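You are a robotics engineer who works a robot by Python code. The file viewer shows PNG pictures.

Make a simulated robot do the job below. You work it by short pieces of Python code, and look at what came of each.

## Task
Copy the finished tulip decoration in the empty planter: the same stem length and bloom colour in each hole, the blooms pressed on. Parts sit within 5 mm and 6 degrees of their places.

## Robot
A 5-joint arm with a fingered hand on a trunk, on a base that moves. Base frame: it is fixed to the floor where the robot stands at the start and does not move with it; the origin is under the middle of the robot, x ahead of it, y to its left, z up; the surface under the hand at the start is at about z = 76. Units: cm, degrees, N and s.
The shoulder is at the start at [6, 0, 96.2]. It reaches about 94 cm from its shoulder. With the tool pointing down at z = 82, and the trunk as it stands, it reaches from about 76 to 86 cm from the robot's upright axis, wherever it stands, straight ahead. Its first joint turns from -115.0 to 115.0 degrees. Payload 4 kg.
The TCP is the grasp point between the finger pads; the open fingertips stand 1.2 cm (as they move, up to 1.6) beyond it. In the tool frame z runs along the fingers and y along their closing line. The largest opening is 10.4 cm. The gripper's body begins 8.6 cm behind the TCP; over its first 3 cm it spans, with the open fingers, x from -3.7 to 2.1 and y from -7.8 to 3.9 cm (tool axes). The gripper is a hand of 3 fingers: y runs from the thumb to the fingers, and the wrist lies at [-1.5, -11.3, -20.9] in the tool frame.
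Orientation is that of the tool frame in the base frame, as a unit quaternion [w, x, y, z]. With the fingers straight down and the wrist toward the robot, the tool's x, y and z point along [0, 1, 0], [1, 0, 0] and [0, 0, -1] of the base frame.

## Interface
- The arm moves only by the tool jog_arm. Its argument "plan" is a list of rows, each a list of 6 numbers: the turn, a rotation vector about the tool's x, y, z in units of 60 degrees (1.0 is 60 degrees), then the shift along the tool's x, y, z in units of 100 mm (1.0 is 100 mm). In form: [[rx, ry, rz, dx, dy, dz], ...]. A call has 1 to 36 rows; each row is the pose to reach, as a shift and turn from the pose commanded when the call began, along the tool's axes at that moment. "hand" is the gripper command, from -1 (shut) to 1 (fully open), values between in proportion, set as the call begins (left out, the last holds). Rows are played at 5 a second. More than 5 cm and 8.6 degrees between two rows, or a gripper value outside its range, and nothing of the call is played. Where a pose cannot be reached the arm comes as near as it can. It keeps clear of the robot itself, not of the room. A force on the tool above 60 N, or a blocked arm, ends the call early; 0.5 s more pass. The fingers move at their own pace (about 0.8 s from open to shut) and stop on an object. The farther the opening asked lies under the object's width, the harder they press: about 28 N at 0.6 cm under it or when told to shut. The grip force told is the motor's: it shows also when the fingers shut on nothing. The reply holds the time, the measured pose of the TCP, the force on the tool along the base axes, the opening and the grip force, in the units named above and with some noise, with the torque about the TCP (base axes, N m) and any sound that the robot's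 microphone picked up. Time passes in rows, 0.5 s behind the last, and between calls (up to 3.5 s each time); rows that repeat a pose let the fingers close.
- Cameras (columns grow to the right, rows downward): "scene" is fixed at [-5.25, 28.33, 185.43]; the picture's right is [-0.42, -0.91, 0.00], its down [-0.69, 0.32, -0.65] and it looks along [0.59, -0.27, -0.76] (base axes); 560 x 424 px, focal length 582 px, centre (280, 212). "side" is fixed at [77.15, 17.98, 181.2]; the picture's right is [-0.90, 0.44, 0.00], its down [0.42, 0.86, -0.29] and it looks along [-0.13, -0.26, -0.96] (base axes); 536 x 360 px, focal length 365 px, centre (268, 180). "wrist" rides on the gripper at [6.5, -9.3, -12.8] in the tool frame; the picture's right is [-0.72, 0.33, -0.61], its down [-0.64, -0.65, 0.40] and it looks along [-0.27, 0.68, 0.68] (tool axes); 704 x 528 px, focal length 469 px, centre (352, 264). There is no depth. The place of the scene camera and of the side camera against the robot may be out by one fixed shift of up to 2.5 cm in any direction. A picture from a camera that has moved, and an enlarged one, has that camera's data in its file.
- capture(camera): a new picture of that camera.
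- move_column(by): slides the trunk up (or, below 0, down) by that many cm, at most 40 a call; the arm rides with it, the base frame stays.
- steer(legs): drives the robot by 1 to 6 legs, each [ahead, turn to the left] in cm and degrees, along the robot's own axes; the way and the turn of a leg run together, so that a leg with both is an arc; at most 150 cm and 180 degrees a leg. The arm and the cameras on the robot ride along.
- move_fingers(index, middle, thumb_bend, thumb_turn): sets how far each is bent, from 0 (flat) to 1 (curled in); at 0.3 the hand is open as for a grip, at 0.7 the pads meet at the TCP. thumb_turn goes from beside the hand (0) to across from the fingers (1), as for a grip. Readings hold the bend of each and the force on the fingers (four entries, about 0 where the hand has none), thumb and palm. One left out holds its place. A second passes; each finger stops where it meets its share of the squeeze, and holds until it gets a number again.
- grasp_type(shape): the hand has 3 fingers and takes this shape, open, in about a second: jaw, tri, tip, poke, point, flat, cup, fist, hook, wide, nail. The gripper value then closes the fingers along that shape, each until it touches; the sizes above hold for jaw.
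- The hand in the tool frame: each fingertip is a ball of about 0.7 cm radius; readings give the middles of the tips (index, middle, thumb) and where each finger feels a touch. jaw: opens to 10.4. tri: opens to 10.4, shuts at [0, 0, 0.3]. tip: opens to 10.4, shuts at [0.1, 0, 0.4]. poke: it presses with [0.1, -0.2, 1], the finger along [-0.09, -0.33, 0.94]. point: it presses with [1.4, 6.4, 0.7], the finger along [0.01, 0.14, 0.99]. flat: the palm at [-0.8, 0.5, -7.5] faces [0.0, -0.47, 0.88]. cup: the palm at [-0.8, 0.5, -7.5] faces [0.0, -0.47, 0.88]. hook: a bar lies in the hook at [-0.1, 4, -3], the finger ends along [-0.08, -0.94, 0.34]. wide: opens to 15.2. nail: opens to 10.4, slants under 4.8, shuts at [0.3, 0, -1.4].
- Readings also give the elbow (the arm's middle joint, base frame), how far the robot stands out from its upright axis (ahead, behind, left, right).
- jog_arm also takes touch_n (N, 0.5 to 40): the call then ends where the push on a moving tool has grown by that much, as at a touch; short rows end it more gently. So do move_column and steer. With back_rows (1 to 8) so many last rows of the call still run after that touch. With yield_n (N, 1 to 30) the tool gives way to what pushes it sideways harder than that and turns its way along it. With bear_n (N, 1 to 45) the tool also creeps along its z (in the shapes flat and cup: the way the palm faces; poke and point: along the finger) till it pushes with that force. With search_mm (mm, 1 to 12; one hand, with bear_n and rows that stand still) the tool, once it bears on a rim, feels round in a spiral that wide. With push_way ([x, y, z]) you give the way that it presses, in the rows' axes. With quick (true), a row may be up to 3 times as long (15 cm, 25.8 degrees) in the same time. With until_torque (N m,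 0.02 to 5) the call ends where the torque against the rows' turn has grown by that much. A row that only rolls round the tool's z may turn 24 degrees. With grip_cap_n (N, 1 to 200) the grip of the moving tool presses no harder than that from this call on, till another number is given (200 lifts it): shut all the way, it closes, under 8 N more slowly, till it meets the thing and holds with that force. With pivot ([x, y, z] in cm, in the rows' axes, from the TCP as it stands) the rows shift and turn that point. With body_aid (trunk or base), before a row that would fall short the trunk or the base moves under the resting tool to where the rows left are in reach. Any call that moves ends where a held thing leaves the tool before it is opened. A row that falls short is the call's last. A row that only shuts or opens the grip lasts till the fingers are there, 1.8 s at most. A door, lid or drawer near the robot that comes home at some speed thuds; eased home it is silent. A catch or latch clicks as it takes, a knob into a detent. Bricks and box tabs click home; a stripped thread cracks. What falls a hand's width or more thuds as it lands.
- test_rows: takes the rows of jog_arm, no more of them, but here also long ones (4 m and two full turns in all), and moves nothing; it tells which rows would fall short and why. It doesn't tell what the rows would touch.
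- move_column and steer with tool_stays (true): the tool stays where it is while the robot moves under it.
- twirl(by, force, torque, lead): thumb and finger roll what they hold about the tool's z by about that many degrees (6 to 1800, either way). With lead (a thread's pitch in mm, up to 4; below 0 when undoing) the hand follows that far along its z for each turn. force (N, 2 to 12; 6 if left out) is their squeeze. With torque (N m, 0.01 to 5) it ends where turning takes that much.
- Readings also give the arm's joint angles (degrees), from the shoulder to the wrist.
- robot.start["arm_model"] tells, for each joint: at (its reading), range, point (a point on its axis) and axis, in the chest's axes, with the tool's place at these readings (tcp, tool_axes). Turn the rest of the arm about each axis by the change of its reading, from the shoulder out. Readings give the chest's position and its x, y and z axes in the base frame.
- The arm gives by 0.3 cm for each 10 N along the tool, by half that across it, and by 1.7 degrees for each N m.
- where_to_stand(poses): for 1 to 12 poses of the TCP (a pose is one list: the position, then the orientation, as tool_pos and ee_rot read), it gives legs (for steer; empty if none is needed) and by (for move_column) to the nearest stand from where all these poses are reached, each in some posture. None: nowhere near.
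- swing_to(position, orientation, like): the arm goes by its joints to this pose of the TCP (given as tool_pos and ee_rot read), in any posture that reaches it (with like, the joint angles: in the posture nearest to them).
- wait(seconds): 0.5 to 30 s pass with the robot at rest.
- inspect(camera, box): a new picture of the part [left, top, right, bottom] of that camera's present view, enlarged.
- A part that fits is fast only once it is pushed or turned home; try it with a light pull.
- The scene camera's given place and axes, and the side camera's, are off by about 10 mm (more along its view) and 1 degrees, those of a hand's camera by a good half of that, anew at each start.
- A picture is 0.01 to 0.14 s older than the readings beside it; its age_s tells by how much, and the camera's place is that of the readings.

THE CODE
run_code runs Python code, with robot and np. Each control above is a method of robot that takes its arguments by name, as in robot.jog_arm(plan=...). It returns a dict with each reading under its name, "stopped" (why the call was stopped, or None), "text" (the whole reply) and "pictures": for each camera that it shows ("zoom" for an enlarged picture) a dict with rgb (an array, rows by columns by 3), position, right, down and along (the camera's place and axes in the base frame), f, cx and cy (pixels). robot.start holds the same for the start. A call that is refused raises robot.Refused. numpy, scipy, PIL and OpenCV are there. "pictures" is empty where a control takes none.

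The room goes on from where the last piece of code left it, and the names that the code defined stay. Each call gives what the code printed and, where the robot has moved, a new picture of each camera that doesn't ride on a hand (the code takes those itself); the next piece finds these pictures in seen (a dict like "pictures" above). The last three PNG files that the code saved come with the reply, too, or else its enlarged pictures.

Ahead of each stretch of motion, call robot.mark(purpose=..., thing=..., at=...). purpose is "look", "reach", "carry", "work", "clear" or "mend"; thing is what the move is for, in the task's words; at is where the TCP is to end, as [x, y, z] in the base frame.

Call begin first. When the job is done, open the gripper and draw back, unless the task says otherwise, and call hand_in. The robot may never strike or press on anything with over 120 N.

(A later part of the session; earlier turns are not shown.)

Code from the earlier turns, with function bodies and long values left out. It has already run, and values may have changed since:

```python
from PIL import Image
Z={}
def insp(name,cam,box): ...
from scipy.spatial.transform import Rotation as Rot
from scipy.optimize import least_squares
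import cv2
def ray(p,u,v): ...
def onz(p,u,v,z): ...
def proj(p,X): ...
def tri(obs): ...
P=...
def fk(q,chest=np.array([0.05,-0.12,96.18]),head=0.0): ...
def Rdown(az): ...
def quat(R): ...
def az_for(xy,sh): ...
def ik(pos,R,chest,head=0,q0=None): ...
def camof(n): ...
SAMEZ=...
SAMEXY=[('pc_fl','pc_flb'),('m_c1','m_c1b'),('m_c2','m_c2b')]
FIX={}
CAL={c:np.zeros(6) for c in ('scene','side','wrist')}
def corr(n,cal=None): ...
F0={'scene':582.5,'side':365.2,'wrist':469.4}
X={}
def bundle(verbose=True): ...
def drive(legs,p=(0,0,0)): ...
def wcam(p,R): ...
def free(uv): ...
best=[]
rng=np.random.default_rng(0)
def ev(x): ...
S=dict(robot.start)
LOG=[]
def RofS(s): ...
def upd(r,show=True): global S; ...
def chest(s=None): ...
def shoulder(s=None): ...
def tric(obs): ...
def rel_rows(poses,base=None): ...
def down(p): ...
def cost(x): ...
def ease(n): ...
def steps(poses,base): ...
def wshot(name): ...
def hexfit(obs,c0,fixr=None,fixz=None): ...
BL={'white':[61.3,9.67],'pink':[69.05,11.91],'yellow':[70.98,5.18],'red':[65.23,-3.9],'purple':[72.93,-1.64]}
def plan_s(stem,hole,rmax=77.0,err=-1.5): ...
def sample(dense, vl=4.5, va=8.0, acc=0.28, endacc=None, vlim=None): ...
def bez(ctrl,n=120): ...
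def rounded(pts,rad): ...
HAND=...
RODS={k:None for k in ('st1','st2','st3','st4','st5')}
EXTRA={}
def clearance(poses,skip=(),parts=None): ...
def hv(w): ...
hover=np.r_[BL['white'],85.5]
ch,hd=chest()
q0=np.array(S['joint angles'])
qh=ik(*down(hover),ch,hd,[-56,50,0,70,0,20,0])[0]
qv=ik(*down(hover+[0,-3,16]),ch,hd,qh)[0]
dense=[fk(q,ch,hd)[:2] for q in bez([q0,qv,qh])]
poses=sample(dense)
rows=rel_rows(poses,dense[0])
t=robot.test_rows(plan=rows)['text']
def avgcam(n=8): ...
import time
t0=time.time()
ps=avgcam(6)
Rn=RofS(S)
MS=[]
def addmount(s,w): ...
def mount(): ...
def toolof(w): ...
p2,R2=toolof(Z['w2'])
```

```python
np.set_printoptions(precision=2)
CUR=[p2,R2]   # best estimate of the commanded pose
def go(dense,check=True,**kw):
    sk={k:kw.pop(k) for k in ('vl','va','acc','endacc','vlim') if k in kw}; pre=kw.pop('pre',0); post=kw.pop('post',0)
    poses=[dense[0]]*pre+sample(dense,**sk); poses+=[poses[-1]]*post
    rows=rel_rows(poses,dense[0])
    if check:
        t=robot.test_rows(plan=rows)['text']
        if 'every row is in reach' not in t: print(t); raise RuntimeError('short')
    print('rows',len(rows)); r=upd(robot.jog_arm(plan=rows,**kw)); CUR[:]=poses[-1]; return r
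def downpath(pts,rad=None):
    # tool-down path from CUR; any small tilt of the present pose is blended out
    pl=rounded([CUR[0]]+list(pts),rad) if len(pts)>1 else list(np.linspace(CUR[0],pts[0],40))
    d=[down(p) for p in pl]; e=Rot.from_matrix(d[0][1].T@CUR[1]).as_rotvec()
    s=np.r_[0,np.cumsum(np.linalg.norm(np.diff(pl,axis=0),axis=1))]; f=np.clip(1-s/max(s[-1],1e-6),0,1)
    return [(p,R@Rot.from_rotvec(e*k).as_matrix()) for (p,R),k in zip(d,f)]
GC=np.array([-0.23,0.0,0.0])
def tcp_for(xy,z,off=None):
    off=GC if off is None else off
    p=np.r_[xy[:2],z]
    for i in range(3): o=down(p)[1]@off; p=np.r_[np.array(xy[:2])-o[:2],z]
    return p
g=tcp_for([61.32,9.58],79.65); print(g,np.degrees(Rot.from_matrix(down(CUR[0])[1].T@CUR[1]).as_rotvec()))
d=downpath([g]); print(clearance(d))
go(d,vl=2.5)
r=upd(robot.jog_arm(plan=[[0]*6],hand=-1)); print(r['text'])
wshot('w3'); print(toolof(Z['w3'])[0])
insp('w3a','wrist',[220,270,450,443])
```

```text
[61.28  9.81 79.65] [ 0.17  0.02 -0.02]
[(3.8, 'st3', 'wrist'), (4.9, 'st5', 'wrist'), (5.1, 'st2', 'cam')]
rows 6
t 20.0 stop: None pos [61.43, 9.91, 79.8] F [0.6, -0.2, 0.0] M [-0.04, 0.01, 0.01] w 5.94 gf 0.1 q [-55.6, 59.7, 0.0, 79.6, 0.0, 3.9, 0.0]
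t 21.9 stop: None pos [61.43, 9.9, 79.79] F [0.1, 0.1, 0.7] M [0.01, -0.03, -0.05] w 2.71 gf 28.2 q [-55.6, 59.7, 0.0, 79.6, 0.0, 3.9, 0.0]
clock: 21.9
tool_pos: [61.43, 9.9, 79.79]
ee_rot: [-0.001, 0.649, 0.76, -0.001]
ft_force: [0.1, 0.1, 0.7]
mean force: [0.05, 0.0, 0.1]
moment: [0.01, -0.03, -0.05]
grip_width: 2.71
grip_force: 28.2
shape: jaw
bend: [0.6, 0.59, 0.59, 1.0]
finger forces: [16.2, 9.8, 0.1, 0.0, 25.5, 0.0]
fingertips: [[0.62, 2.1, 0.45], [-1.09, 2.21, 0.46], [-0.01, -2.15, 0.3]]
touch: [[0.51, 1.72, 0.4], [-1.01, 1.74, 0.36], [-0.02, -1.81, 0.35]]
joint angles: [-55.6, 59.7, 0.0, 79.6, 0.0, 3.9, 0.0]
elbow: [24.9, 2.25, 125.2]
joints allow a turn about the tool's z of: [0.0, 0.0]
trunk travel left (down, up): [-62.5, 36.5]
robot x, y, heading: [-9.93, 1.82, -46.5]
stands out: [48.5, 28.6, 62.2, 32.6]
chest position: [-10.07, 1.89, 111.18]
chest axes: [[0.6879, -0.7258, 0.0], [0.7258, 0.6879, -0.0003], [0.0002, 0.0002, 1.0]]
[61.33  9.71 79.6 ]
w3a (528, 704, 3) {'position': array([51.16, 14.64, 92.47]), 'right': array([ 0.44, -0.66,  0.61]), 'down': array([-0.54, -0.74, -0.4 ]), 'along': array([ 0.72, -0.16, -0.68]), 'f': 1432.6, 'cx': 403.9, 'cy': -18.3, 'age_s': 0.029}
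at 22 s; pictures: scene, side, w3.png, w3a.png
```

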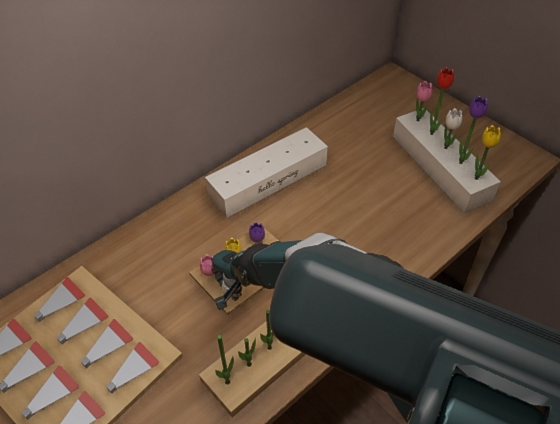

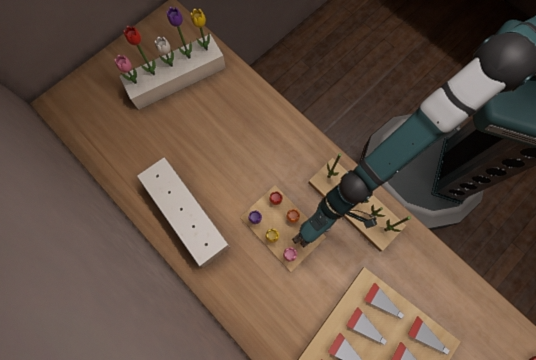

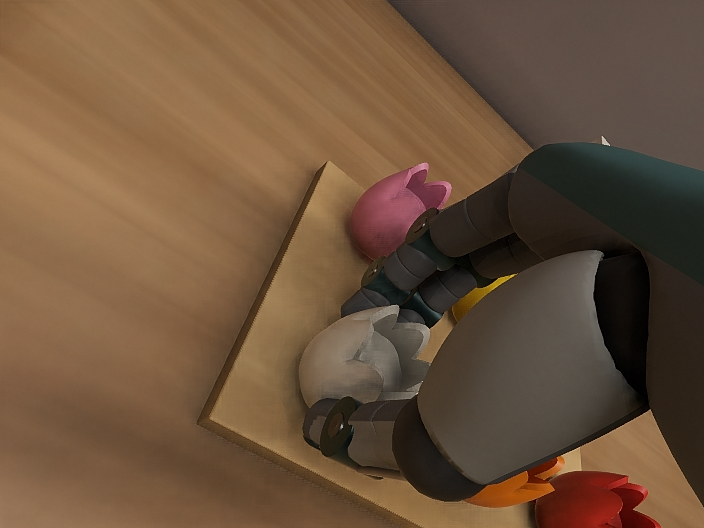

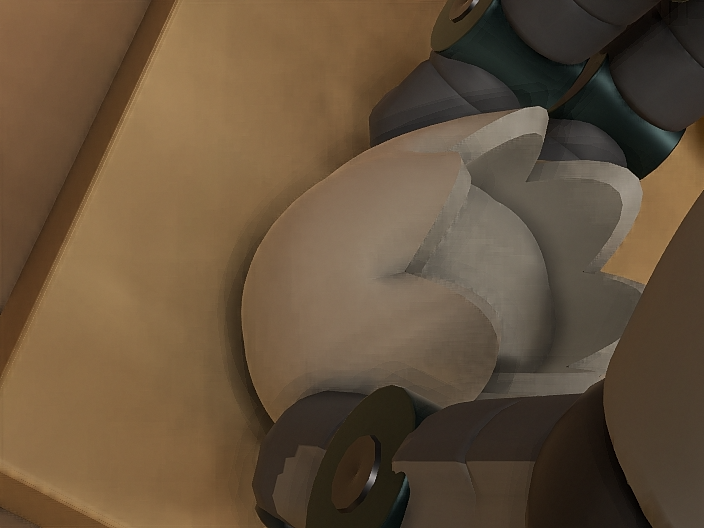

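```python
off=np.array([-0.27,0.03,0])
g=tcp_for(X['st2'],89.35+1.2+2.4,off); print(g)
robot.mark(purpose='carry',thing='white bloom',at=(g-[0,0,2.7]).round(1).tolist())
pts=bez([CUR[0],CUR[0]+[0,0,12],g+[6,0,3.0],g],100)
def curve(pl):
    d=[down(p) for p in pl]; e=Rot.from_matrix(d[0][1].T@CUR[1]).as_rotvec(); f=np.linspace(1,0,len(d))
    return [(p,R@Rot.from_rotvec(e*k).as_matrix()) for (p,R),k in zip(d,f)]
d=curve(pts); print(clearance(d,parts={'bloom':([-0.27,0,0.5],1.9)}))
r=go(d,vl=4.0); print(r['touch'],r['finger forces'])
wshot('w4'); print(toolof(Z['w4'])[0])
insp('w4a','wrist',[200,280,450,468])
insp('s4a','scene',[205,300,298,370])
```

```text
[43.56 12.9  92.95]
[(1.1, 'st2', 'bloom'), (2.7, 'st3', 'thumb1'), (3.1, 'st1', 'bloom')]
rows 10
t 24.0 stop: stopped in row 9: the held thing left the tool; the commanded pose is now the measured one pos [48.43, 12.39, 94.0] F [-0.7, 0.5, 0.0] M [0.01, -0.02, -0.03] w 0.24 gf 0.1 q [-60.3, 27.8, 0.0, 112.0, 0.0, 2.6, 0.0]
Traceback (most recent call last):
  File "code25", line 10, in <module>
    r=go(d,vl=4.0); print(r['touch'],r['finger forces'])
                          ~^^^^^^^^^
KeyError: 'touch'
at 24 s; pictures: scene, side
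```

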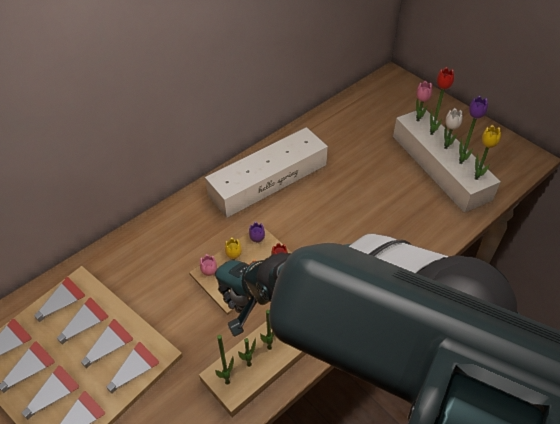

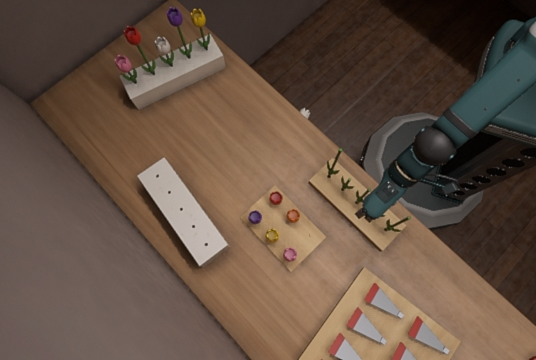

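```python
print(S['text'])
insp('d5a','side',[260,80,350,140])
Z['d5']=robot.capture(camera='side')['pictures']['side']; Image.fromarray(Z['d5']['rgb']).resize((1072,720)).save('d5.png')
wshot('w4')
for z in (78,2): print(z,onz(corr('d5'),305,112,z))
```

```text
clock: 24.0
tool_pos: [48.43, 12.39, 94.0]
ee_rot: [0.003, 0.618, 0.786, 0.003]
ft_force: [-0.7, 0.5, 0.0]
moment: [0.01, -0.02, -0.03]
grip_width: 0.24
grip_force: 0.1
shape: jaw
bend: [0.67, 0.69, 0.7, 1.0]
finger forces: [0.1, 0.0, 0.1, 0.1, 0.0, 0.2]
fingertips: [[0.55, 1.02, 0.43], [-1.12, 0.79, 0.37], [0.0, -0.86, 0.27]]
joint angles: [-60.3, 27.8, 0.0, 112.0, 0.0, 2.6, 0.0]
elbow: [12.69, 2.14, 139.52]
joints allow a turn about the tool's z of: [0.0, 0.0]
trunk travel left (down, up): [-62.5, 36.5]
robot x, y, heading: [-9.93, 1.81, -46.5]
stands out: [36.7, 28.6, 54.0, 32.6]
chest position: [-10.11, 1.9, 111.18]
chest axes: [[0.6879, -0.7258, 0.0003], [0.7258, 0.6879, -0.0001], [-0.0002, 0.0003, 1.0]]
heard: thud
stopped in row 9: the held thing left the tool; the commanded pose is now the measured one
d5a (360, 536, 3) {'position': array([ 77.15,  17.98, 181.2 ]), 'right': array([-0.9 ,  0.44,  0.  ]), 'down': array([ 0.42,  0.86, -0.29]), 'along': array([-0.13, -0.26, -0.96]), 'f': 2174.9, 'cx': 47.6, 'cy': 596.9, 'age_s': 0.045}
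78 [ 44.44 -24.59  78.  ]
2 [ 19.73 -55.84   2.  ]
at 27 s; pictures: d5a.png, d5.png, w4.png
```

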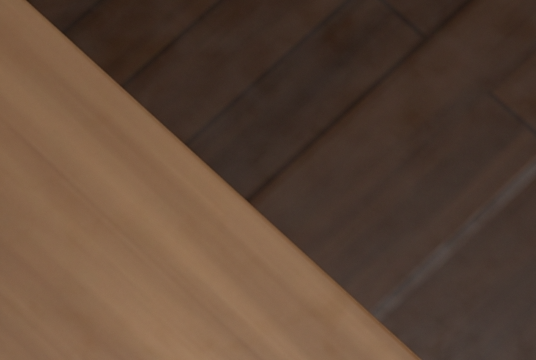

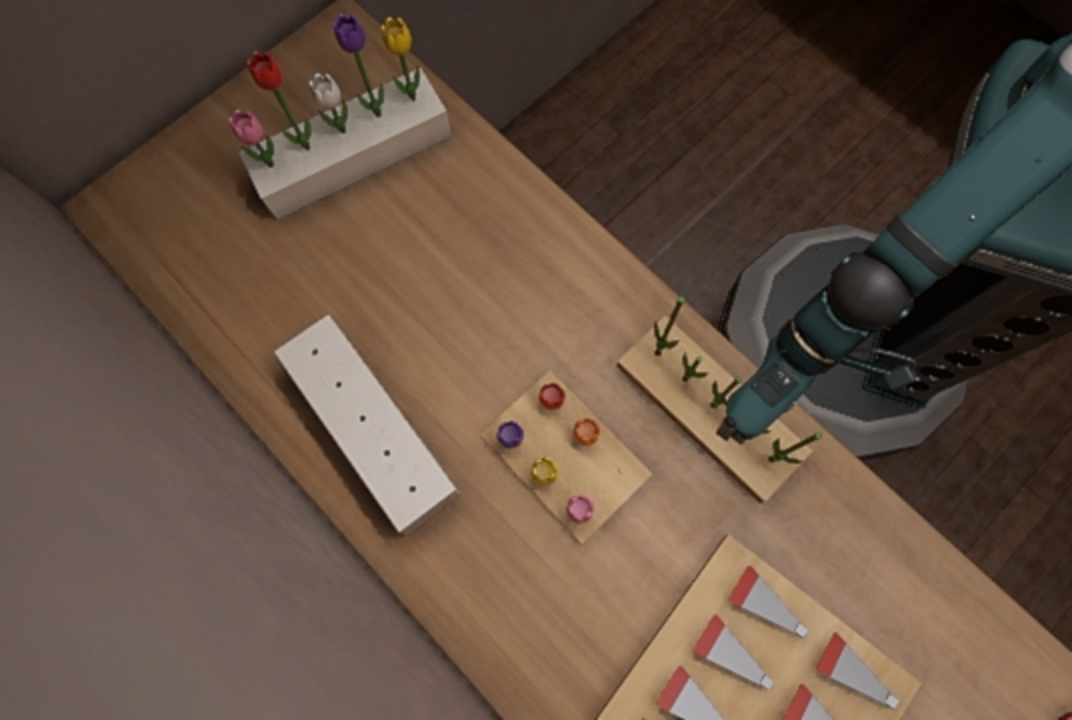

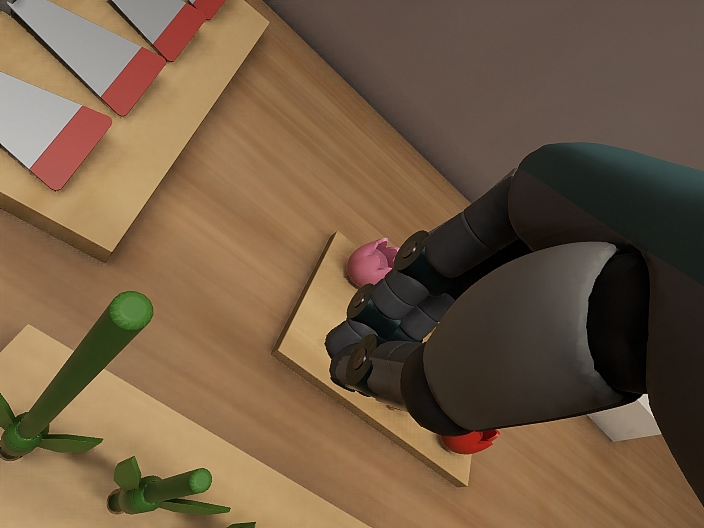

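```python
Z['s5']=robot.capture(camera='scene')['pictures']['scene']
def bright(name,g=0.6,k=1):
    a=(255*(Z[name]['rgb']/255.)**g).astype(np.uint8); im=Image.fromarray(a); im.resize((im.width*k,im.height*k),Image.LANCZOS).save(name+'.png')
bright('s5',0.6,2)
insp('s5a','scene',[420,170,560,330]); bright('s5a')
insp('d5b','side',[230,0,450,180]); bright('d5b')
for Y in ([40,-40,2],[30,-70,2],[50,-60,2],[40,-20,2]): print(Y,proj(corr('s5'),Y),proj(corr('d5'),Y))
```

```text
s5a (424, 560, 3) {'position': array([ -5.25,  28.33, 185.43]), 'right': array([-0.42, -0.91,  0.  ]), 'down': array([-0.69,  0.32, -0.65]), 'along': array([ 0.59, -0.27, -0.76]), 'f': 1543.5, 'cx': -182.0, 'cy': 111.3, 'age_s': 0.027}
d5b (360, 536, 3) {'position': array([ 77.15,  17.98, 181.2 ]), 'right': array([-0.9 ,  0.44,  0.  ]), 'down': array([ 0.42,  0.86, -0.29]), 'along': array([-0.13, -0.26, -0.96]), 'f': 730.4, 'cx': 124.0, 'cy': 360.0, 'age_s': 0.045}
[40, -40, 2] [418.16 416.7 ] [285.2  152.42]
[30, -70, 2] [514.42 405.76] [276.1   98.77]
[50, -60, 2] [451.82 365.3 ] [251.18 128.96]
[40, -20, 2] [363.41 443.68] [303.39 185.36]
at 27 s; pictures: s5.png, s5a.png, d5b.png
```

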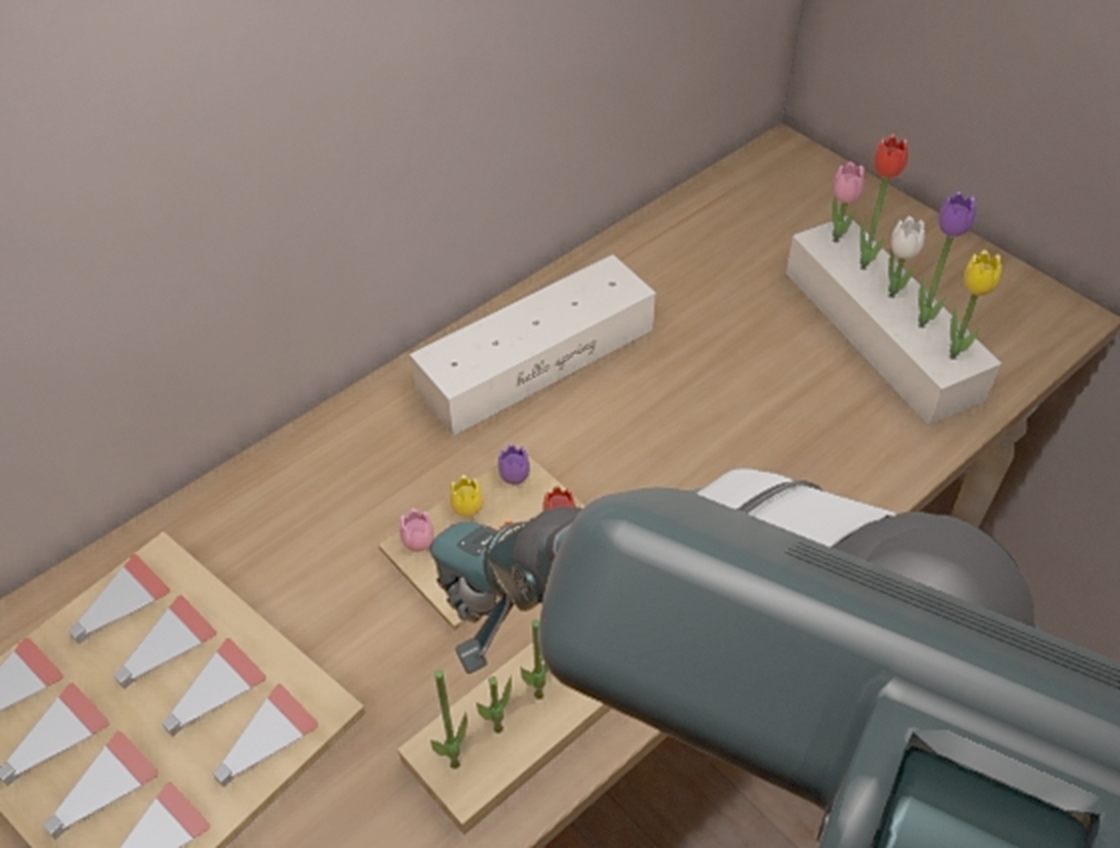

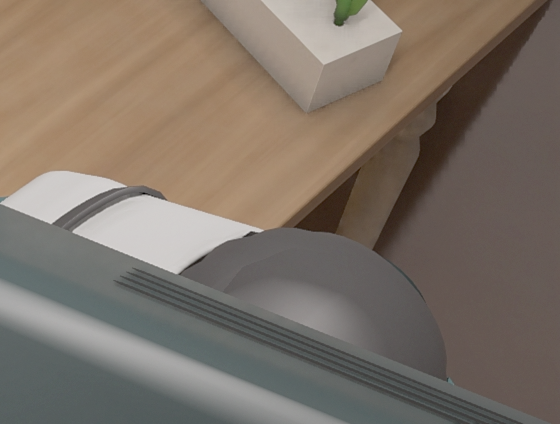

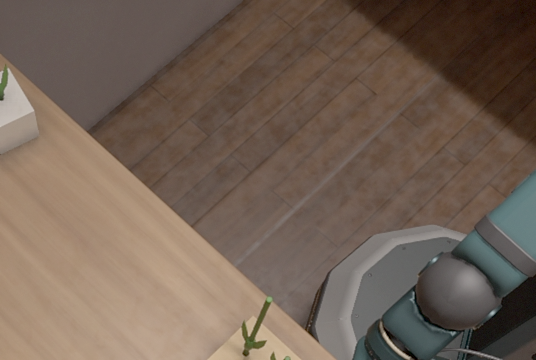

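```python
from matplotlib.path import Path as MP
handpoly=MP([(704,160),(540,135),(505,170),(400,235),(320,335),(330,385),(420,425),(640,400),(690,528),(704,528)])
nv=np.array([np.cos(np.radians(17.2)),np.sin(np.radians(17.2))]); tv=np.array([nv[1],-nv[0]])
NE=np.mean([np.array(p)@nv for p in ([58.03,-63.98],[41.09,-13.86],[32.24,17.42])]); TW=np.array([66.84,-85.24])@tv; print(NE,TW)
G=np.array([[*(n*nv+t*tv),2] for n in np.arange(0,94,4) for t in np.arange(5,TW,4)])
wt=np.exp(-((G[:,:2]-[38,-48])**2).sum(1)/(2*28**2)); wt/=wt.sum()
def vis(c):
    d=G-c['position']; zz=d@c['along']; uv=np.c_[352+469.4*(d@c['right'])/zz,264+469.4*(d@c['down'])/zz]
    ok=(zz>0)&(uv[:,0]>5)&(uv[:,0]<699)&(uv[:,1]>5)&(uv[:,1]<523)&~handpoly.contains_points(uv)
    for zt in (76.4,66):
        f=(c['position'][2]-zt)/(c['position'][2]-2); ok&=((c['position']+d*f[:,None] if np.ndim(f) else c['position']+d*f)[:,:2]@nv<NE+(0 if zt>70 else 3))
    return ok
ch,hd=chest(); q0=np.array(S['joint angles']); best=[]
for i in range(6000):
    q=np.array([rng.uniform(-35,25),rng.uniform(5,50),0,rng.uniform(90,135),0,rng.uniform(-10,60),rng.uniform(-40,40)])
    p,R,pts=fk(q,ch,hd)
    if p[2]<88: continue
    best.append((wt[vis(wcam(p,R))].sum()-0.0008*np.abs(q-q0).sum(),wt[vis(wcam(p,R))].sum(),q,p))
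best.sort(key=lambda b:-b[0])
for b in best[:6]: print(*b)
```

```text
Traceback (most recent call last):
  File "code28", line 2, in <module>
    from matplotlib.path import Path as MP
ModuleNotFoundError: No module named 'matplotlib'
at 27 s; pictures: none, as the robot has not moved
```

```python
HM=np.zeros((528,704),np.uint8); cv2.fillPoly(HM,[np.array([(704,160),(540,135),(505,170),(400,235),(320,335),(330,385),(420,425),(640,400),(690,528),(704,528)])],1)
nv=np.array([np.cos(np.radians(17.2)),np.sin(np.radians(17.2))]); tv=np.array([nv[1],-nv[0]])
NE=np.mean([np.array(p)@nv for p in ([58.03,-63.98],[41.09,-13.86],[32.24,17.42])]); TW=np.array([66.84,-85.24])@tv; print(NE,TW)
G=np.array([[*(n*nv+t*tv),2] for n in np.arange(0,94,4) for t in np.arange(5,TW,4)])
wt=np.exp(-((G[:,:2]-[38,-48])**2).sum(1)/(2*28**2)); wt/=wt.sum()
def vis(c):
    d=G-c['position']; zz=d@c['along']; uv=np.c_[352+469.4*(d@c['right'])/zz,264+469.4*(d@c['down'])/zz]
    ok=(zz>0)&(uv[:,0]>5)&(uv[:,0]<699)&(uv[:,1]>5)&(uv[:,1]<523)
    ok&=HM[np.clip(uv[:,1],0,527).astype(int),np.clip(uv[:,0],0,703).astype(int)]==0
    for zt in (76.4,66):
        f=(c['position'][2]-zt)/(c['position'][2]-2); ok&=((c['position']+d*f)[:,:2]@nv<NE+(0 if zt>70 else 3))
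    return ok
ch,hd=chest(); q0=np.array(S['joint angles']); best=[]
for i in range(8000):
    q=np.array([rng.uniform(-35,25),rng.uniform(5,50),0,rng.uniform(90,135),0,rng.uniform(-10,60),rng.uniform(-40,40)])
    p,R,pts=fk(q,ch,hd)
    if p[2]<88: continue
    v=wt[vis(wcam(p,R))].sum(); best.append((round(v-0.0008*np.abs(q-q0).sum(),2),round(v,2),q,p))
best.sort(key=lambda b:-b[0])
for b in best[:6]: print(*b)
```

```text
35.87289508824326 101.19305365225264
0.83 0.91 [ -1.9   19.25   0.   133.03   0.    16.85   3.04] [ 20.51 -26.25  88.57]
0.82 0.9 [ -1.11  23.46   0.   111.48   0.    41.92   5.03] [ 25.19 -31.53  94.74]
0.82 0.93 [ -0.75   6.47   0.   134.86   0.    25.86  12.01] [ 19.84 -25.84  95.48]
0.82 0.92 [  1.09  12.39   0.   115.89   0.    46.25   4.18] [ 22.22 -30.77 100.74]
0.82 0.9 [ -2.1   18.82   0.   123.53   0.    32.87   1.13] [ 21.95 -27.64  92.56]
0.81 0.91 [  2.36  18.61   0.   119.65   0.    29.95  18.37] [ 24.04 -33.    94.55]
at 27 s; pictures: none, as the robot has not moved
```

```python
ql=np.array([0,15,0,118,0,40,4.]); qv=ik(*down(np.array(S['tool_pos'])+[1,0,22]),ch,hd,q0)[0]
qv2=(ql+qv)/2; qv2[1]-=6
dense=[fk(q,ch,hd)[:2] for q in bez([q0,qv,qv2,ql])]
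print(clearance(dense),dense[-1][0])
robot.mark(purpose='mend',thing='white bloom',at=dense[-1][0].round(1).tolist())
if clearance(dense)[0][0]>1.5:
    go(dense,hand=hv(6.5)); wshot('w5'); bright('w5',0.6)
```

```text
[(2.7, 'st3', 'thumb1'), (3.7, 'st2', 'thumb1'), (4.9, 'st1', 'thumb2')] [ 23.04 -30.54  97.77]
rows 18
t 31.0 stop: None pos [23.27, -30.58, 97.86] F [-0.5, 0.7, -1.1] M [0.0, -0.04, -0.05] w 6.52 gf 0.1 q [-0.1, 15.2, 0.0, 117.9, 0.0, 40.0, 3.9]
at 31 s; pictures: scene, side, w5.png
```

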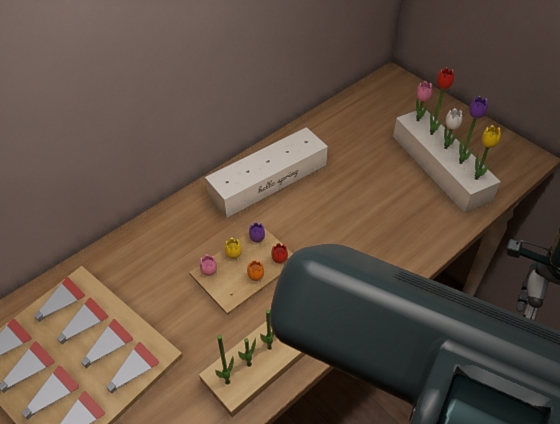

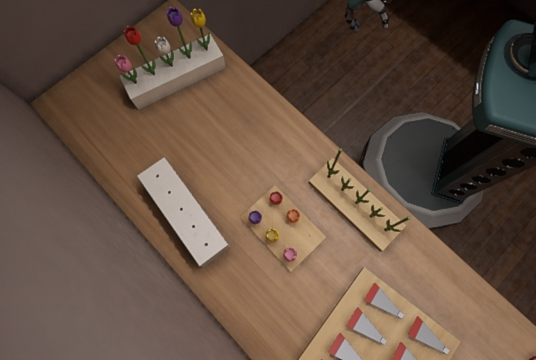

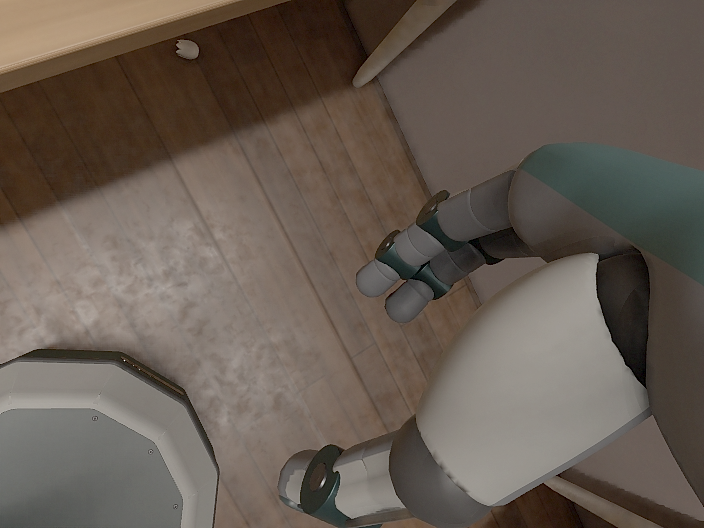

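```python
addmount(S,Z['w5'])
insp('w5a','wrist',[130,5,247,93]); bright('w5a',0.6)
C=corr('w5')
for nm,uv,z in (('bloom',(188,49),1.9),('leg foot',(358,84),0),('wall',(385,105),0),('wall',(430,200),0),('wall',(345,10),0),('base',(125,351),8),('base',(185,390),8),('base',(218,470),8)):
    Y=onz(C,*uv,z); print(nm,Y,'n,t',Y[:2]@nv,Y[:2]@tv)
insp('s6a','scene',[440,150,560,300]); bright('s6a',0.6)
bright('s_robot',0.5)
```

```text
w5a (528, 704, 3) {'position': array([ 26.93, -25.54, 113.49]), 'right': array([-0.18, -0.91,  0.36]), 'down': array([-0.98,  0.18, -0.03]), 'along': array([-0.04, -0.36, -0.93]), 'f': 2816.4, 'cx': 1333.0, 'cy': 1554.0, 'age_s': 0.052}
bloom [ 77.71 -37.56   1.9 ] n,t 63.12799326304677 58.859371991720906
leg foot [ 68.68 -78.66   0.  ] n,t 42.35196035322726 95.45488986113027
wall [ 62.76 -85.4    0.  ] n,t 34.698414124421234 100.1435179877416
wall [ 35.93 -94.02   0.  ] n,t 6.521528397326397 100.44343110247164
wall [ 87.99 -78.71   0.  ] n,t 60.779579285112 101.20921888672994
base [ 14.59 -13.68   8.  ] n,t 9.89514037054165 17.38712484980584
base [  3.84 -23.28   8.  ] n,t -3.219149305815292 23.37245110629645
base [-14.63 -26.64   8.  ] n,t -21.85037310910871 21.12459788747156
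s6a (424, 560, 3) {'position': array([ -5.25,  28.33, 185.43]), 'right': array([-0.42, -0.91,  0.  ]), 'down': array([-0.69,  0.32, -0.65]), 'along': array([ 0.59, -0.27, -0.76]), 'f': 1646.4, 'cx': -231.5, 'cy': 175.3, 'age_s': 0.038}
at 31 s; pictures: w5a.png, s6a.png, s_robot.png
```

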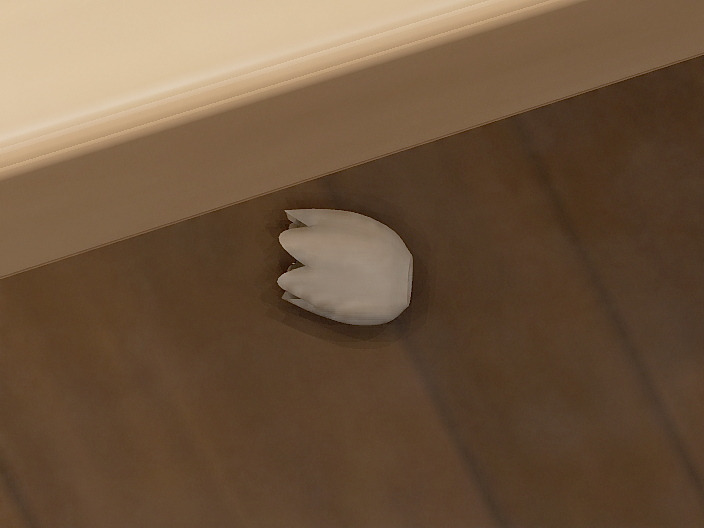

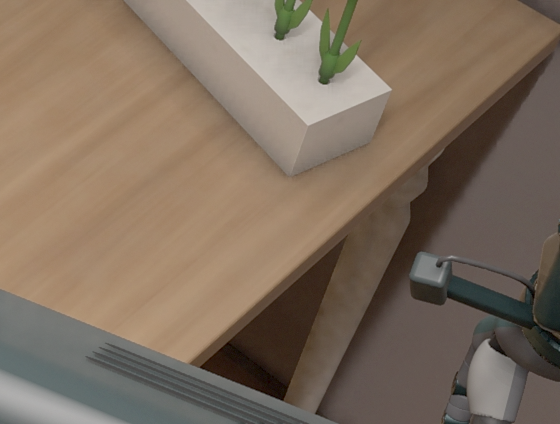

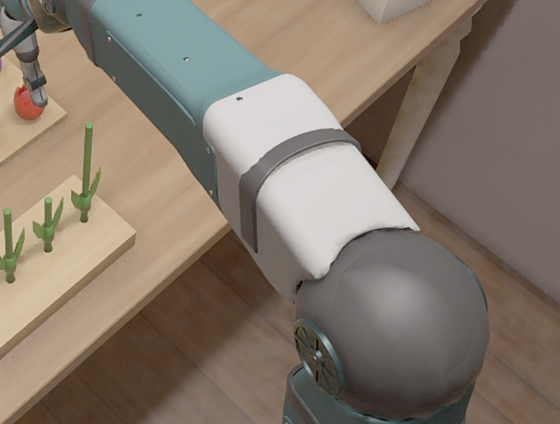

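```python
def crop(name,box,k=4,out=None,marks=(),g=1.0):
    p=Z[name]; l,t,r_,b=box
    a=cv2.resize(p['rgb'][t:b,l:r_],None,fx=k,fy=k,interpolation=cv2.INTER_CUBIC); a=(255*(a/255.)**g).astype(np.uint8)
    n=out or name+'c'; Z[n]=dict(p,rgb=a.copy(),f=p['f']*k,cx=(p['cx']-l)*k,cy=(p['cy']-t)*k)
    for Y in marks:
        q=proj(corr(n),Y); cv2.drawMarker(a,tuple(int(round(v)) for v in q),(255,0,255),cv2.MARKER_CROSS,9,1)
    Image.fromarray(a).save(n+'.png'); return n
crop('w4',[0,280,280,528],3,'w4c',[X[k] for k in ('st1','st2','sh1','sh2','l2a','l2b','l1b')])
crop('w4',[260,220,490,500],3,'w4d',[X[k] for k in ('t_bl','t_fl','t_fr')])
C=corr('w5a'); a_=onz(C,411,279,1.85); b_=onz(C,280,257,1.85); print(a_,b_,np.linalg.norm(a_-b_),np.degrees(np.arctan2(*(b_-a_)[1::-1])))
```

```text
[ 77.12 -39.72   1.85] [ 78.04 -35.14   1.85] 4.6657131072921425 78.6999864853005
at 31 s; pictures: w4c.png, w4d.png
```

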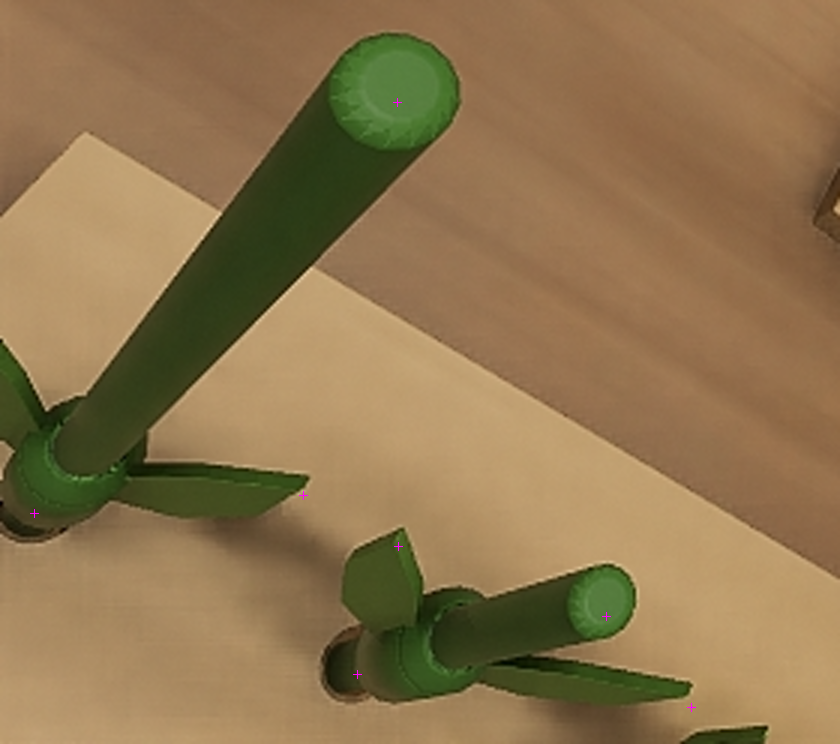

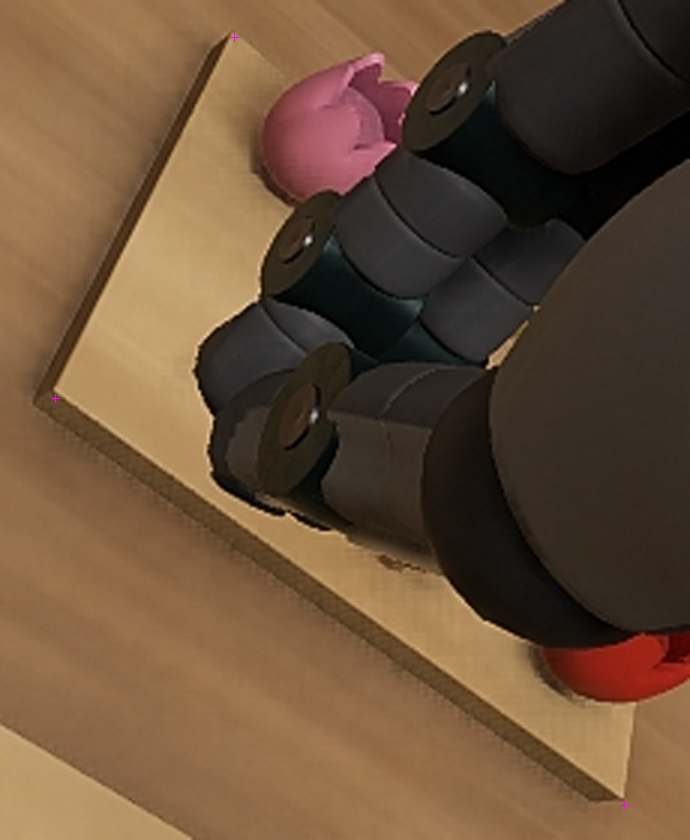

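```python
P['st1']+=[('w4c',397,86)]; P['st2']+=[('w4c',605,600)]; P['sh2']+=[('w4c',355,663)]
P['l2a']+=[('w4c',403,528)]; P['l2b']+=[('w4c',692,686)]; P['l1b']+=[('w4c',309,478)]
P['t_bl']+=[('w4d',236,33)]; P['t_fl']+=[('w4d',53,393)]; P['t_fr']+=[('w4d',624,798)]
P['r_bl']=[('w4c',86,131),('s_stems',98,309),('d_stems',341,325)]; SAMEZ[2].append('r_bl')
NU={}
def pkey(n): return tuple(np.round(Z[n]['position'],2))
_corr0=corr
def corr(n,cal=None,nu=None):
    c=_corr0(n,cal); nu=NU if nu is None else nu
    if camof(n)=='wrist' and pkey(n) in nu:
        v=nu[pkey(n)]; Q=Rot.from_rotvec(np.radians(v[3:])).as_matrix()
        c.update(position=c['position']+v[:3],right=Q@c['right'],down=Q@c['down'],along=Q@c['along'])
    return c
TOOLPT={}  # fingertip sightings: (picture,u,v,point in tool frame)
for k,i in (('fi2',[0.6,3.7,0.42]),('fm2',[-1.07,3.66,0.35])):
    TOOLPT[k]=(*P[k][0],np.array(i)); del P[k],FIX[k],X[k]
def toolcam(n,cal=None):
    mp,mR=mount(); c=(cal or CAL)['wrist']; p=Z[n]; M2=mR@Rot.from_rotvec(np.radians(c[:3])).as_matrix()
    return dict(position=mp+mR@c[3:],right=M2[:,0],down=M2[:,1],along=M2[:,2],f=p['f'],cx=p['cx'],cy=p['cy'])
def bundle(show=()):
    names=list(P); pics=sorted({o[0] for k in names for o in P[k]}); keys=sorted({pkey(n) for n in pics if camof(n)=='wrist'}); nk=6*len(keys)
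    x0=np.r_[CAL['scene'],CAL['side'],CAL['wrist'],np.zeros(3),np.concatenate([NU.get(k,np.zeros(6)) for k in keys]),np.concatenate([X[k] if k in X else tric(P[k])[0] for k in names])]
    def f(x,rep=False):
        cal={'scene':x[:6],'side':x[6:12],'wrist':x[12:18]}; sh=x[18:21]; nu=dict(zip(keys,x[21:21+nk].reshape(-1,6)))
        Y=dict(zip(names,x[21+nk:].reshape(-1,3))); C={n:corr(n,cal,nu) for n in pics}; r=[]
        for k in names:
            for n,u,v in P[k]:
                zf=Z[n]['f']/F0[camof(n)]; sg=max(0.8,0.25*zf) if camof(n)!='wrist' else 0.8*zf
                e=(proj(C[n],Y[k])-[u,v])/sg; r+=list(e)
                if rep and np.linalg.norm(e)>2.5: print('  big',k,n,e*sg)
        for k,(n,u,v,y) in TOOLPT.items():
            e=(proj(toolcam(n,cal),y)-[u,v]); r+=list(e/(1.2*Z[n]['f']/469.4))
            if rep: print('  tip',k,e)
        for c,n in (('scene','s0'),('side','d0')):
            M=np.c_[Z[n]['right'],Z[n]['down'],Z[n]['along']]
            r+=list(cal[c][:3]/0.7)+list((cal[c][3:]-M.T@sh)/[0.7,0.7,1.2])
        r+=list(sh/1.3)+list(cal['wrist'][:3]/0.4)+list(cal['wrist'][3:]/0.4)
        for v in nu.values(): r+=list(v/[.08,.08,.08,.1,.1,.1])
        for g in SAMEZ:
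            zs=np.array([Y[k][2] for k in g]); r+=list((zs-zs.mean())/0.02)
        for a,b in SAMEXY: r+=list((Y[a]-Y[b])[:2]/0.05)
        for k,(v,s) in FIX.items(): r+=list((Y[k]-v)/s)
        return np.array(r)
    s=least_squares(f,x0,loss='soft_l1',f_scale=2.0,max_nfev=15); x=s.x
    CAL.update(scene=x[:6],side=x[6:12],wrist=x[12:18]); NU.update(zip(keys,x[21:21+nk].reshape(-1,6))); X.update(zip(names,x[21+nk:].reshape(-1,3)))
    r=f(x,True); print('rms',np.sqrt(np.mean(r**2)),CAL['wrist'],list(NU.values()))
    for k in show: print(k,X[k])
t0=time.time(); bundle(['st1','st2','st3','st4','st5','sh1','sh2','sh3','sh4','sh5','h1','h2','h3','h4','h5','t_fl','t_flb']); print(time.time()-t0)
insp('d6a','side',[280,215,340,255])
```

```text
tip fi2 [-2.92  0.17]
  tip fm2 [ 2.07 -0.62]
rms 0.456412229924089 [ 0.12 -0.48 -0.13 -0.28 -0.19  0.47] [array([-0.05, -0.03,  0.02, -0.04,  0.06,  0.01]), array([-0.01, -0.01, -0.01,  0.04, -0.03, -0.01]), array([ 0.07,  0.04, -0.02,  0.02, -0.02,  0.02]), array([-0.01,  0.01,  0.  ,  0.01,  0.02,  0.  ])]
st1 [42.15 17.89 97.13]
st2 [43.75 12.75 89.15]
st3 [45.37  7.59 93.14]
st4 [46.98  2.44 89.11]
st5 [48.62 -2.74 97.07]
sh1 [42.12 17.93 79.1 ]
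sh2 [43.71 12.78 79.11]
sh3 [45.35  7.58 79.11]
sh4 [46.96  2.45 79.11]
sh5 [48.56 -2.71 79.11]
h1 [87.88 -0.23 82.95]
h2 [88.99 -6.14 82.95]
h3 [ 90.12 -12.03  82.95]
h4 [ 91.23 -17.93  82.95]
h5 [ 92.31 -23.83  82.95]
t_fl [57.44 12.11 77.18]
t_flb [57.41 12.14 76.32]
7.813453435897827
d6a (360, 536, 3) {'position': array([ 77.15,  17.98, 181.2 ]), 'right': array([-0.9 ,  0.44,  0.  ]), 'down': array([ 0.42,  0.86, -0.29]), 'along': array([-0.13, -0.26, -0.96]), 'f': 3262.3, 'cx': -107.2, 'cy': -311.3, 'age_s': 0.056}
at 31 s; pictures: d6a.png
```

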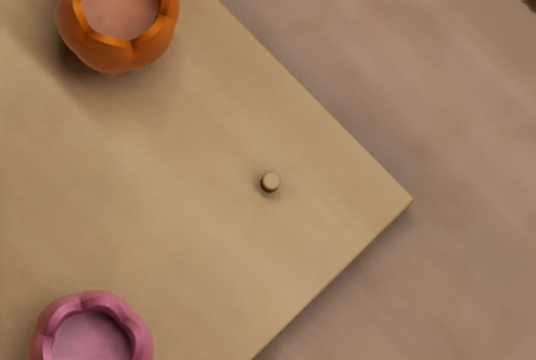

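```python
def sync(w):
    p,R=toolof(w); pr,Rr=np.array(S['tool_pos']),RofS(S)
    CUR[:]=[(2*p+pr)/3,Rot.from_matrix([R,R,Rr]).mean().as_matrix()]; return CUR
def jointpath(qs,start=None):
    # Bezier in joint space from the present pose; the model's offset at the start is blended out
    ch,hd=chest(); q0=ik(CUR[0],CUR[1],ch,hd,S['joint angles'])[0]
    d=[fk(q,ch,hd)[:2] for q in bez([q0]+list(qs))]
    ep=CUR[0]-d[0][0]; e=Rot.from_matrix(d[0][1].T@CUR[1]).as_rotvec(); f=np.linspace(1,0,len(d))
    return [(p+ep*k,R@Rot.from_rotvec(e*k).as_matrix()) for (p,R),k in zip(d,f)]
def qdown(p,q0=None): return ik(*down(p),*chest(),q0 or [-60,30,0,100,0,10,0])[0]
def line(a,b,n=30): return [down(p) for p in np.linspace(a,b,n)]
print(CUR[0],toolof(Z['w5'])[0],S['tool_pos']); sync(Z['w5'])
ROD=np.array([-0.2,0,0])
g=tcp_for(X['st2'],X['st2'][2]-1.4+0.4,ROD); print(g)
a=g+[0,0,6]
d=jointpath([np.array([-35,8,0,115,0,25,2.]),qdown(g+[0,0,24]),qdown(a)])+line(a,g)[1:]
HAND.update(thumb1=([0,-2.3,0.3],0.8),thumb2=([0,-3.5,-3.5],1.4),fing=([-0.25,2.3,0.3],1.6),fing2=([-0.25,3.5,-3.5],2.0))
print(clearance(d),min(p[2] for p,R in d[:60]))
robot.mark(purpose='reach',thing='short stem',at=g.round(1).tolist())
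if clearance(d,skip=['st2'])[0][0]>1.5:
    go(d,hand=hv(3.2),vlim=lambda p: 2.5 if np.linalg.norm(p-g)<7 else 5); wshot('w6'); addmount(S,Z['w6']); print(toolof(Z['w6'])[0],S['fingertips'])
    insp('w6a','wrist',[130,300,430,525])
```

```text
[ 23.04 -30.54  97.77] [ 23.1  -30.81  97.68] [23.27, -30.58, 97.86]
[43.69 12.94 88.15]
[(0.3, 'st2', 'fing'), (2.4, 'st1', 'palm'), (3.3, 'st3', 'palm')] 97.73914139198978
rows 19
t 35.2 stop: None pos [43.68, 13.09, 88.12] F [-0.8, 0.4, -0.2] M [-0.01, -0.03, -0.04] w 3.2 gf 0.1 q [-62.2, 30.7, 0.0, 121.0, 0.0, -8.6, 0.4]
[43.58 12.98 88.09] [[0.63, 2.26, 0.37], [-1.04, 2.21, 0.35], [-0.03, -2.45, 0.31]]
w6a (528, 704, 3) {'position': array([ 32.93,  16.69, 100.95]), 'right': array([ 0.51, -0.61,  0.61]), 'down': array([-0.46, -0.79, -0.41]), 'along': array([ 0.73, -0.08, -0.68]), 'f': 1101.5, 'cx': 521.0, 'cy': -84.5, 'age_s': 0.049}
at 35 s; pictures: scene, side, w6.png, w6a.png
```

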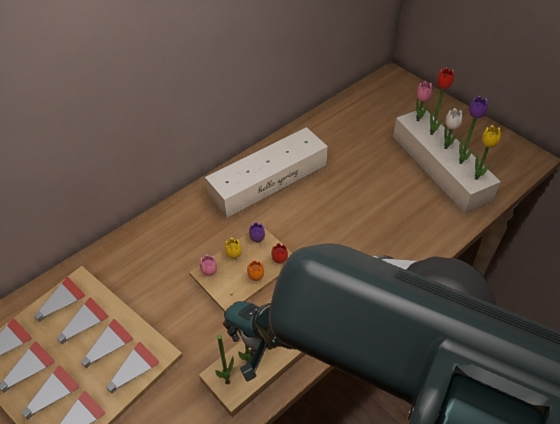

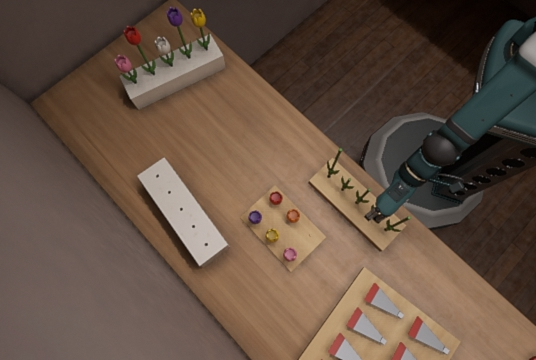

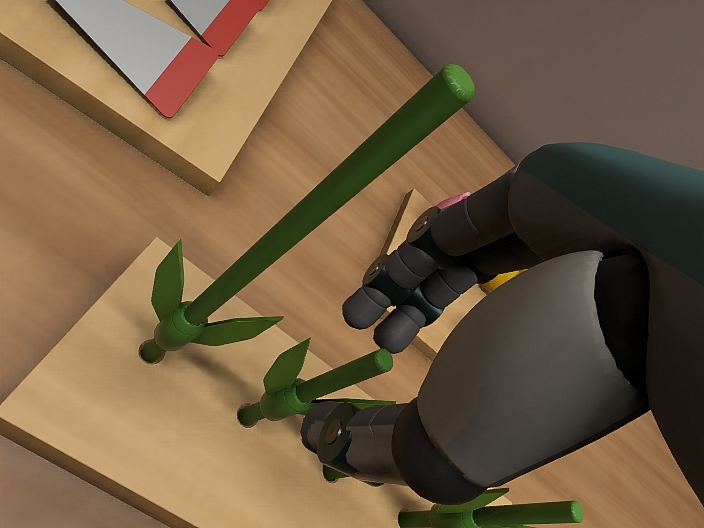

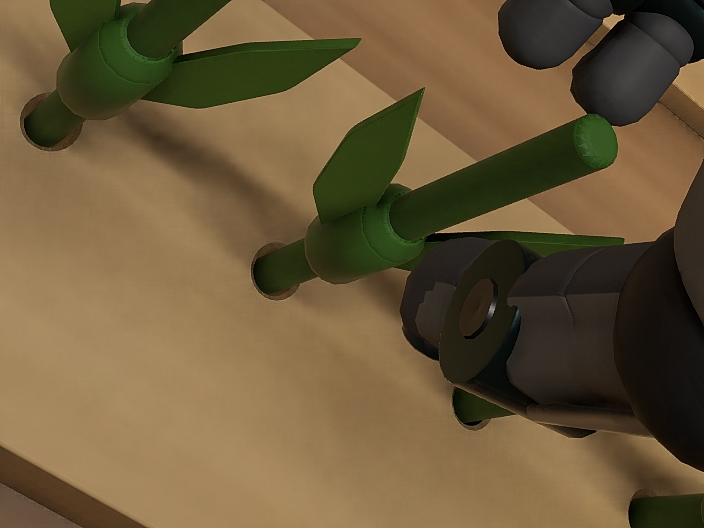

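```python
P['sh1']+=[('w6a',51,121)]; P['sh2']+=[('w6a',276,271)]; P['st2']+=[('w6a',599,140)]; P['l1b']+=[('w6a',361,38)]; P['l2a']+=[('w6a',424,88)]; P['l2b']+=[('w6a',624,241)]
P['st1']+=[('w6',459.5,81)]; P['st4']+=[('w6',578,512)]; P['r_bl']+=[('w6',156,237)]; P['l1a']+=[('w6',181,238)]; P['t_bl']+=[('w6',414,188)]
TOOLPT['fi6']=('w6a',539,29,np.array([0.62,2.25,0.38])); TOOLPT['fm6']=('w6a',612,87,np.array([-1.06,2.21,0.36]))
bundle(['st1','st2','st3','st4','st5','sh2','h1','h3','h5','t_fl','t_flb'])
def intool(n,Y):
    # world point -> tool frame, through that picture's own camera pose
    C=corr(n); T=toolcam(n); M=np.c_[C['right'],C['down'],C['along']]; Mt=np.c_[T['right'],T['down'],T['along']]
    return T['position']+Mt@M.T@(np.array(Y)-C['position'])
print(intool('w6',X['st2']),intool('w6',X['sh2']))
```

```text
tip fi2 [-2.24  1.55]
  tip fm2 [2.74 0.62]
  tip fi6 [ 0.05 -3.85]
  tip fm6 [-0.83  1.64]
rms 0.4527146066431289 [ 0.09 -0.51 -0.16 -0.28 -0.23  0.46] [array([-0.07, -0.05,  0.02, -0.03,  0.05,  0.01]), array([-0.01, -0.02, -0.  ,  0.03, -0.03, -0.02]), array([ 0.05,  0.03, -0.02,  0.01, -0.01,  0.02]), array([-0.01,  0.01,  0.  ,  0.01,  0.02,  0.  ]), array([ 0.04,  0.03, -0.02, -0.01,  0.01,  0.01])]
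st1 [42.13 17.91 97.17]
st2 [43.73 12.76 89.19]
st3 [45.36  7.6  93.17]
st4 [46.95  2.44 89.16]
st5 [48.62 -2.73 97.1 ]
sh2 [43.69 12.79 79.13]
h1 [87.89 -0.21 82.95]
h3 [ 90.14 -12.02  82.95]
h5 [ 92.33 -23.82  82.95]
t_fl [57.44 12.13 77.18]
t_flb [57.41 12.15 76.33]
[-0.27  0.04 -1.12] [-0.27  0.03  8.95]
at 35 s; pictures: none, as the robot has not moved
```

```python
r=upd(robot.jog_arm(plan=[[0]*6],hand=-1,grip_cap_n=8)); print(r['finger forces'],r['fingertips'],r.get('touch'),r['bend'])
wshot('w7'); insp('w7a','wrist',[130,300,430,525])
```

```text
t 37.4 stop: None pos [43.67, 13.07, 88.15] F [1.0, 0.6, -0.4] M [0.02, -0.03, 0.03] w 0.1 gf 5.4 q [-62.2, 30.7, 0.0, 121.0, 0.0, -8.6, 0.4]
[0.0, 3.0, 0.1, 0.1, 3.7, 0.0] [[0.64, 0.07, 0.31], [-1.11, 0.75, 0.5], [0.12, -0.75, 0.19]] [None, [-0.7, 0.37, 0.33], [-0.01, -0.19, 0.25]] [0.71, 0.7, 0.68, 1.0]
w7a (528, 704, 3) {'position': array([ 32.92,  16.68, 100.98]), 'right': array([ 0.51, -0.61,  0.61]), 'down': array([-0.46, -0.79, -0.41]), 'along': array([ 0.73, -0.08, -0.68]), 'f': 1101.5, 'cx': 521.0, 'cy': -84.5, 'age_s': 0.038}
at 37 s; pictures: scene, side, w7.png, w7a.png
```

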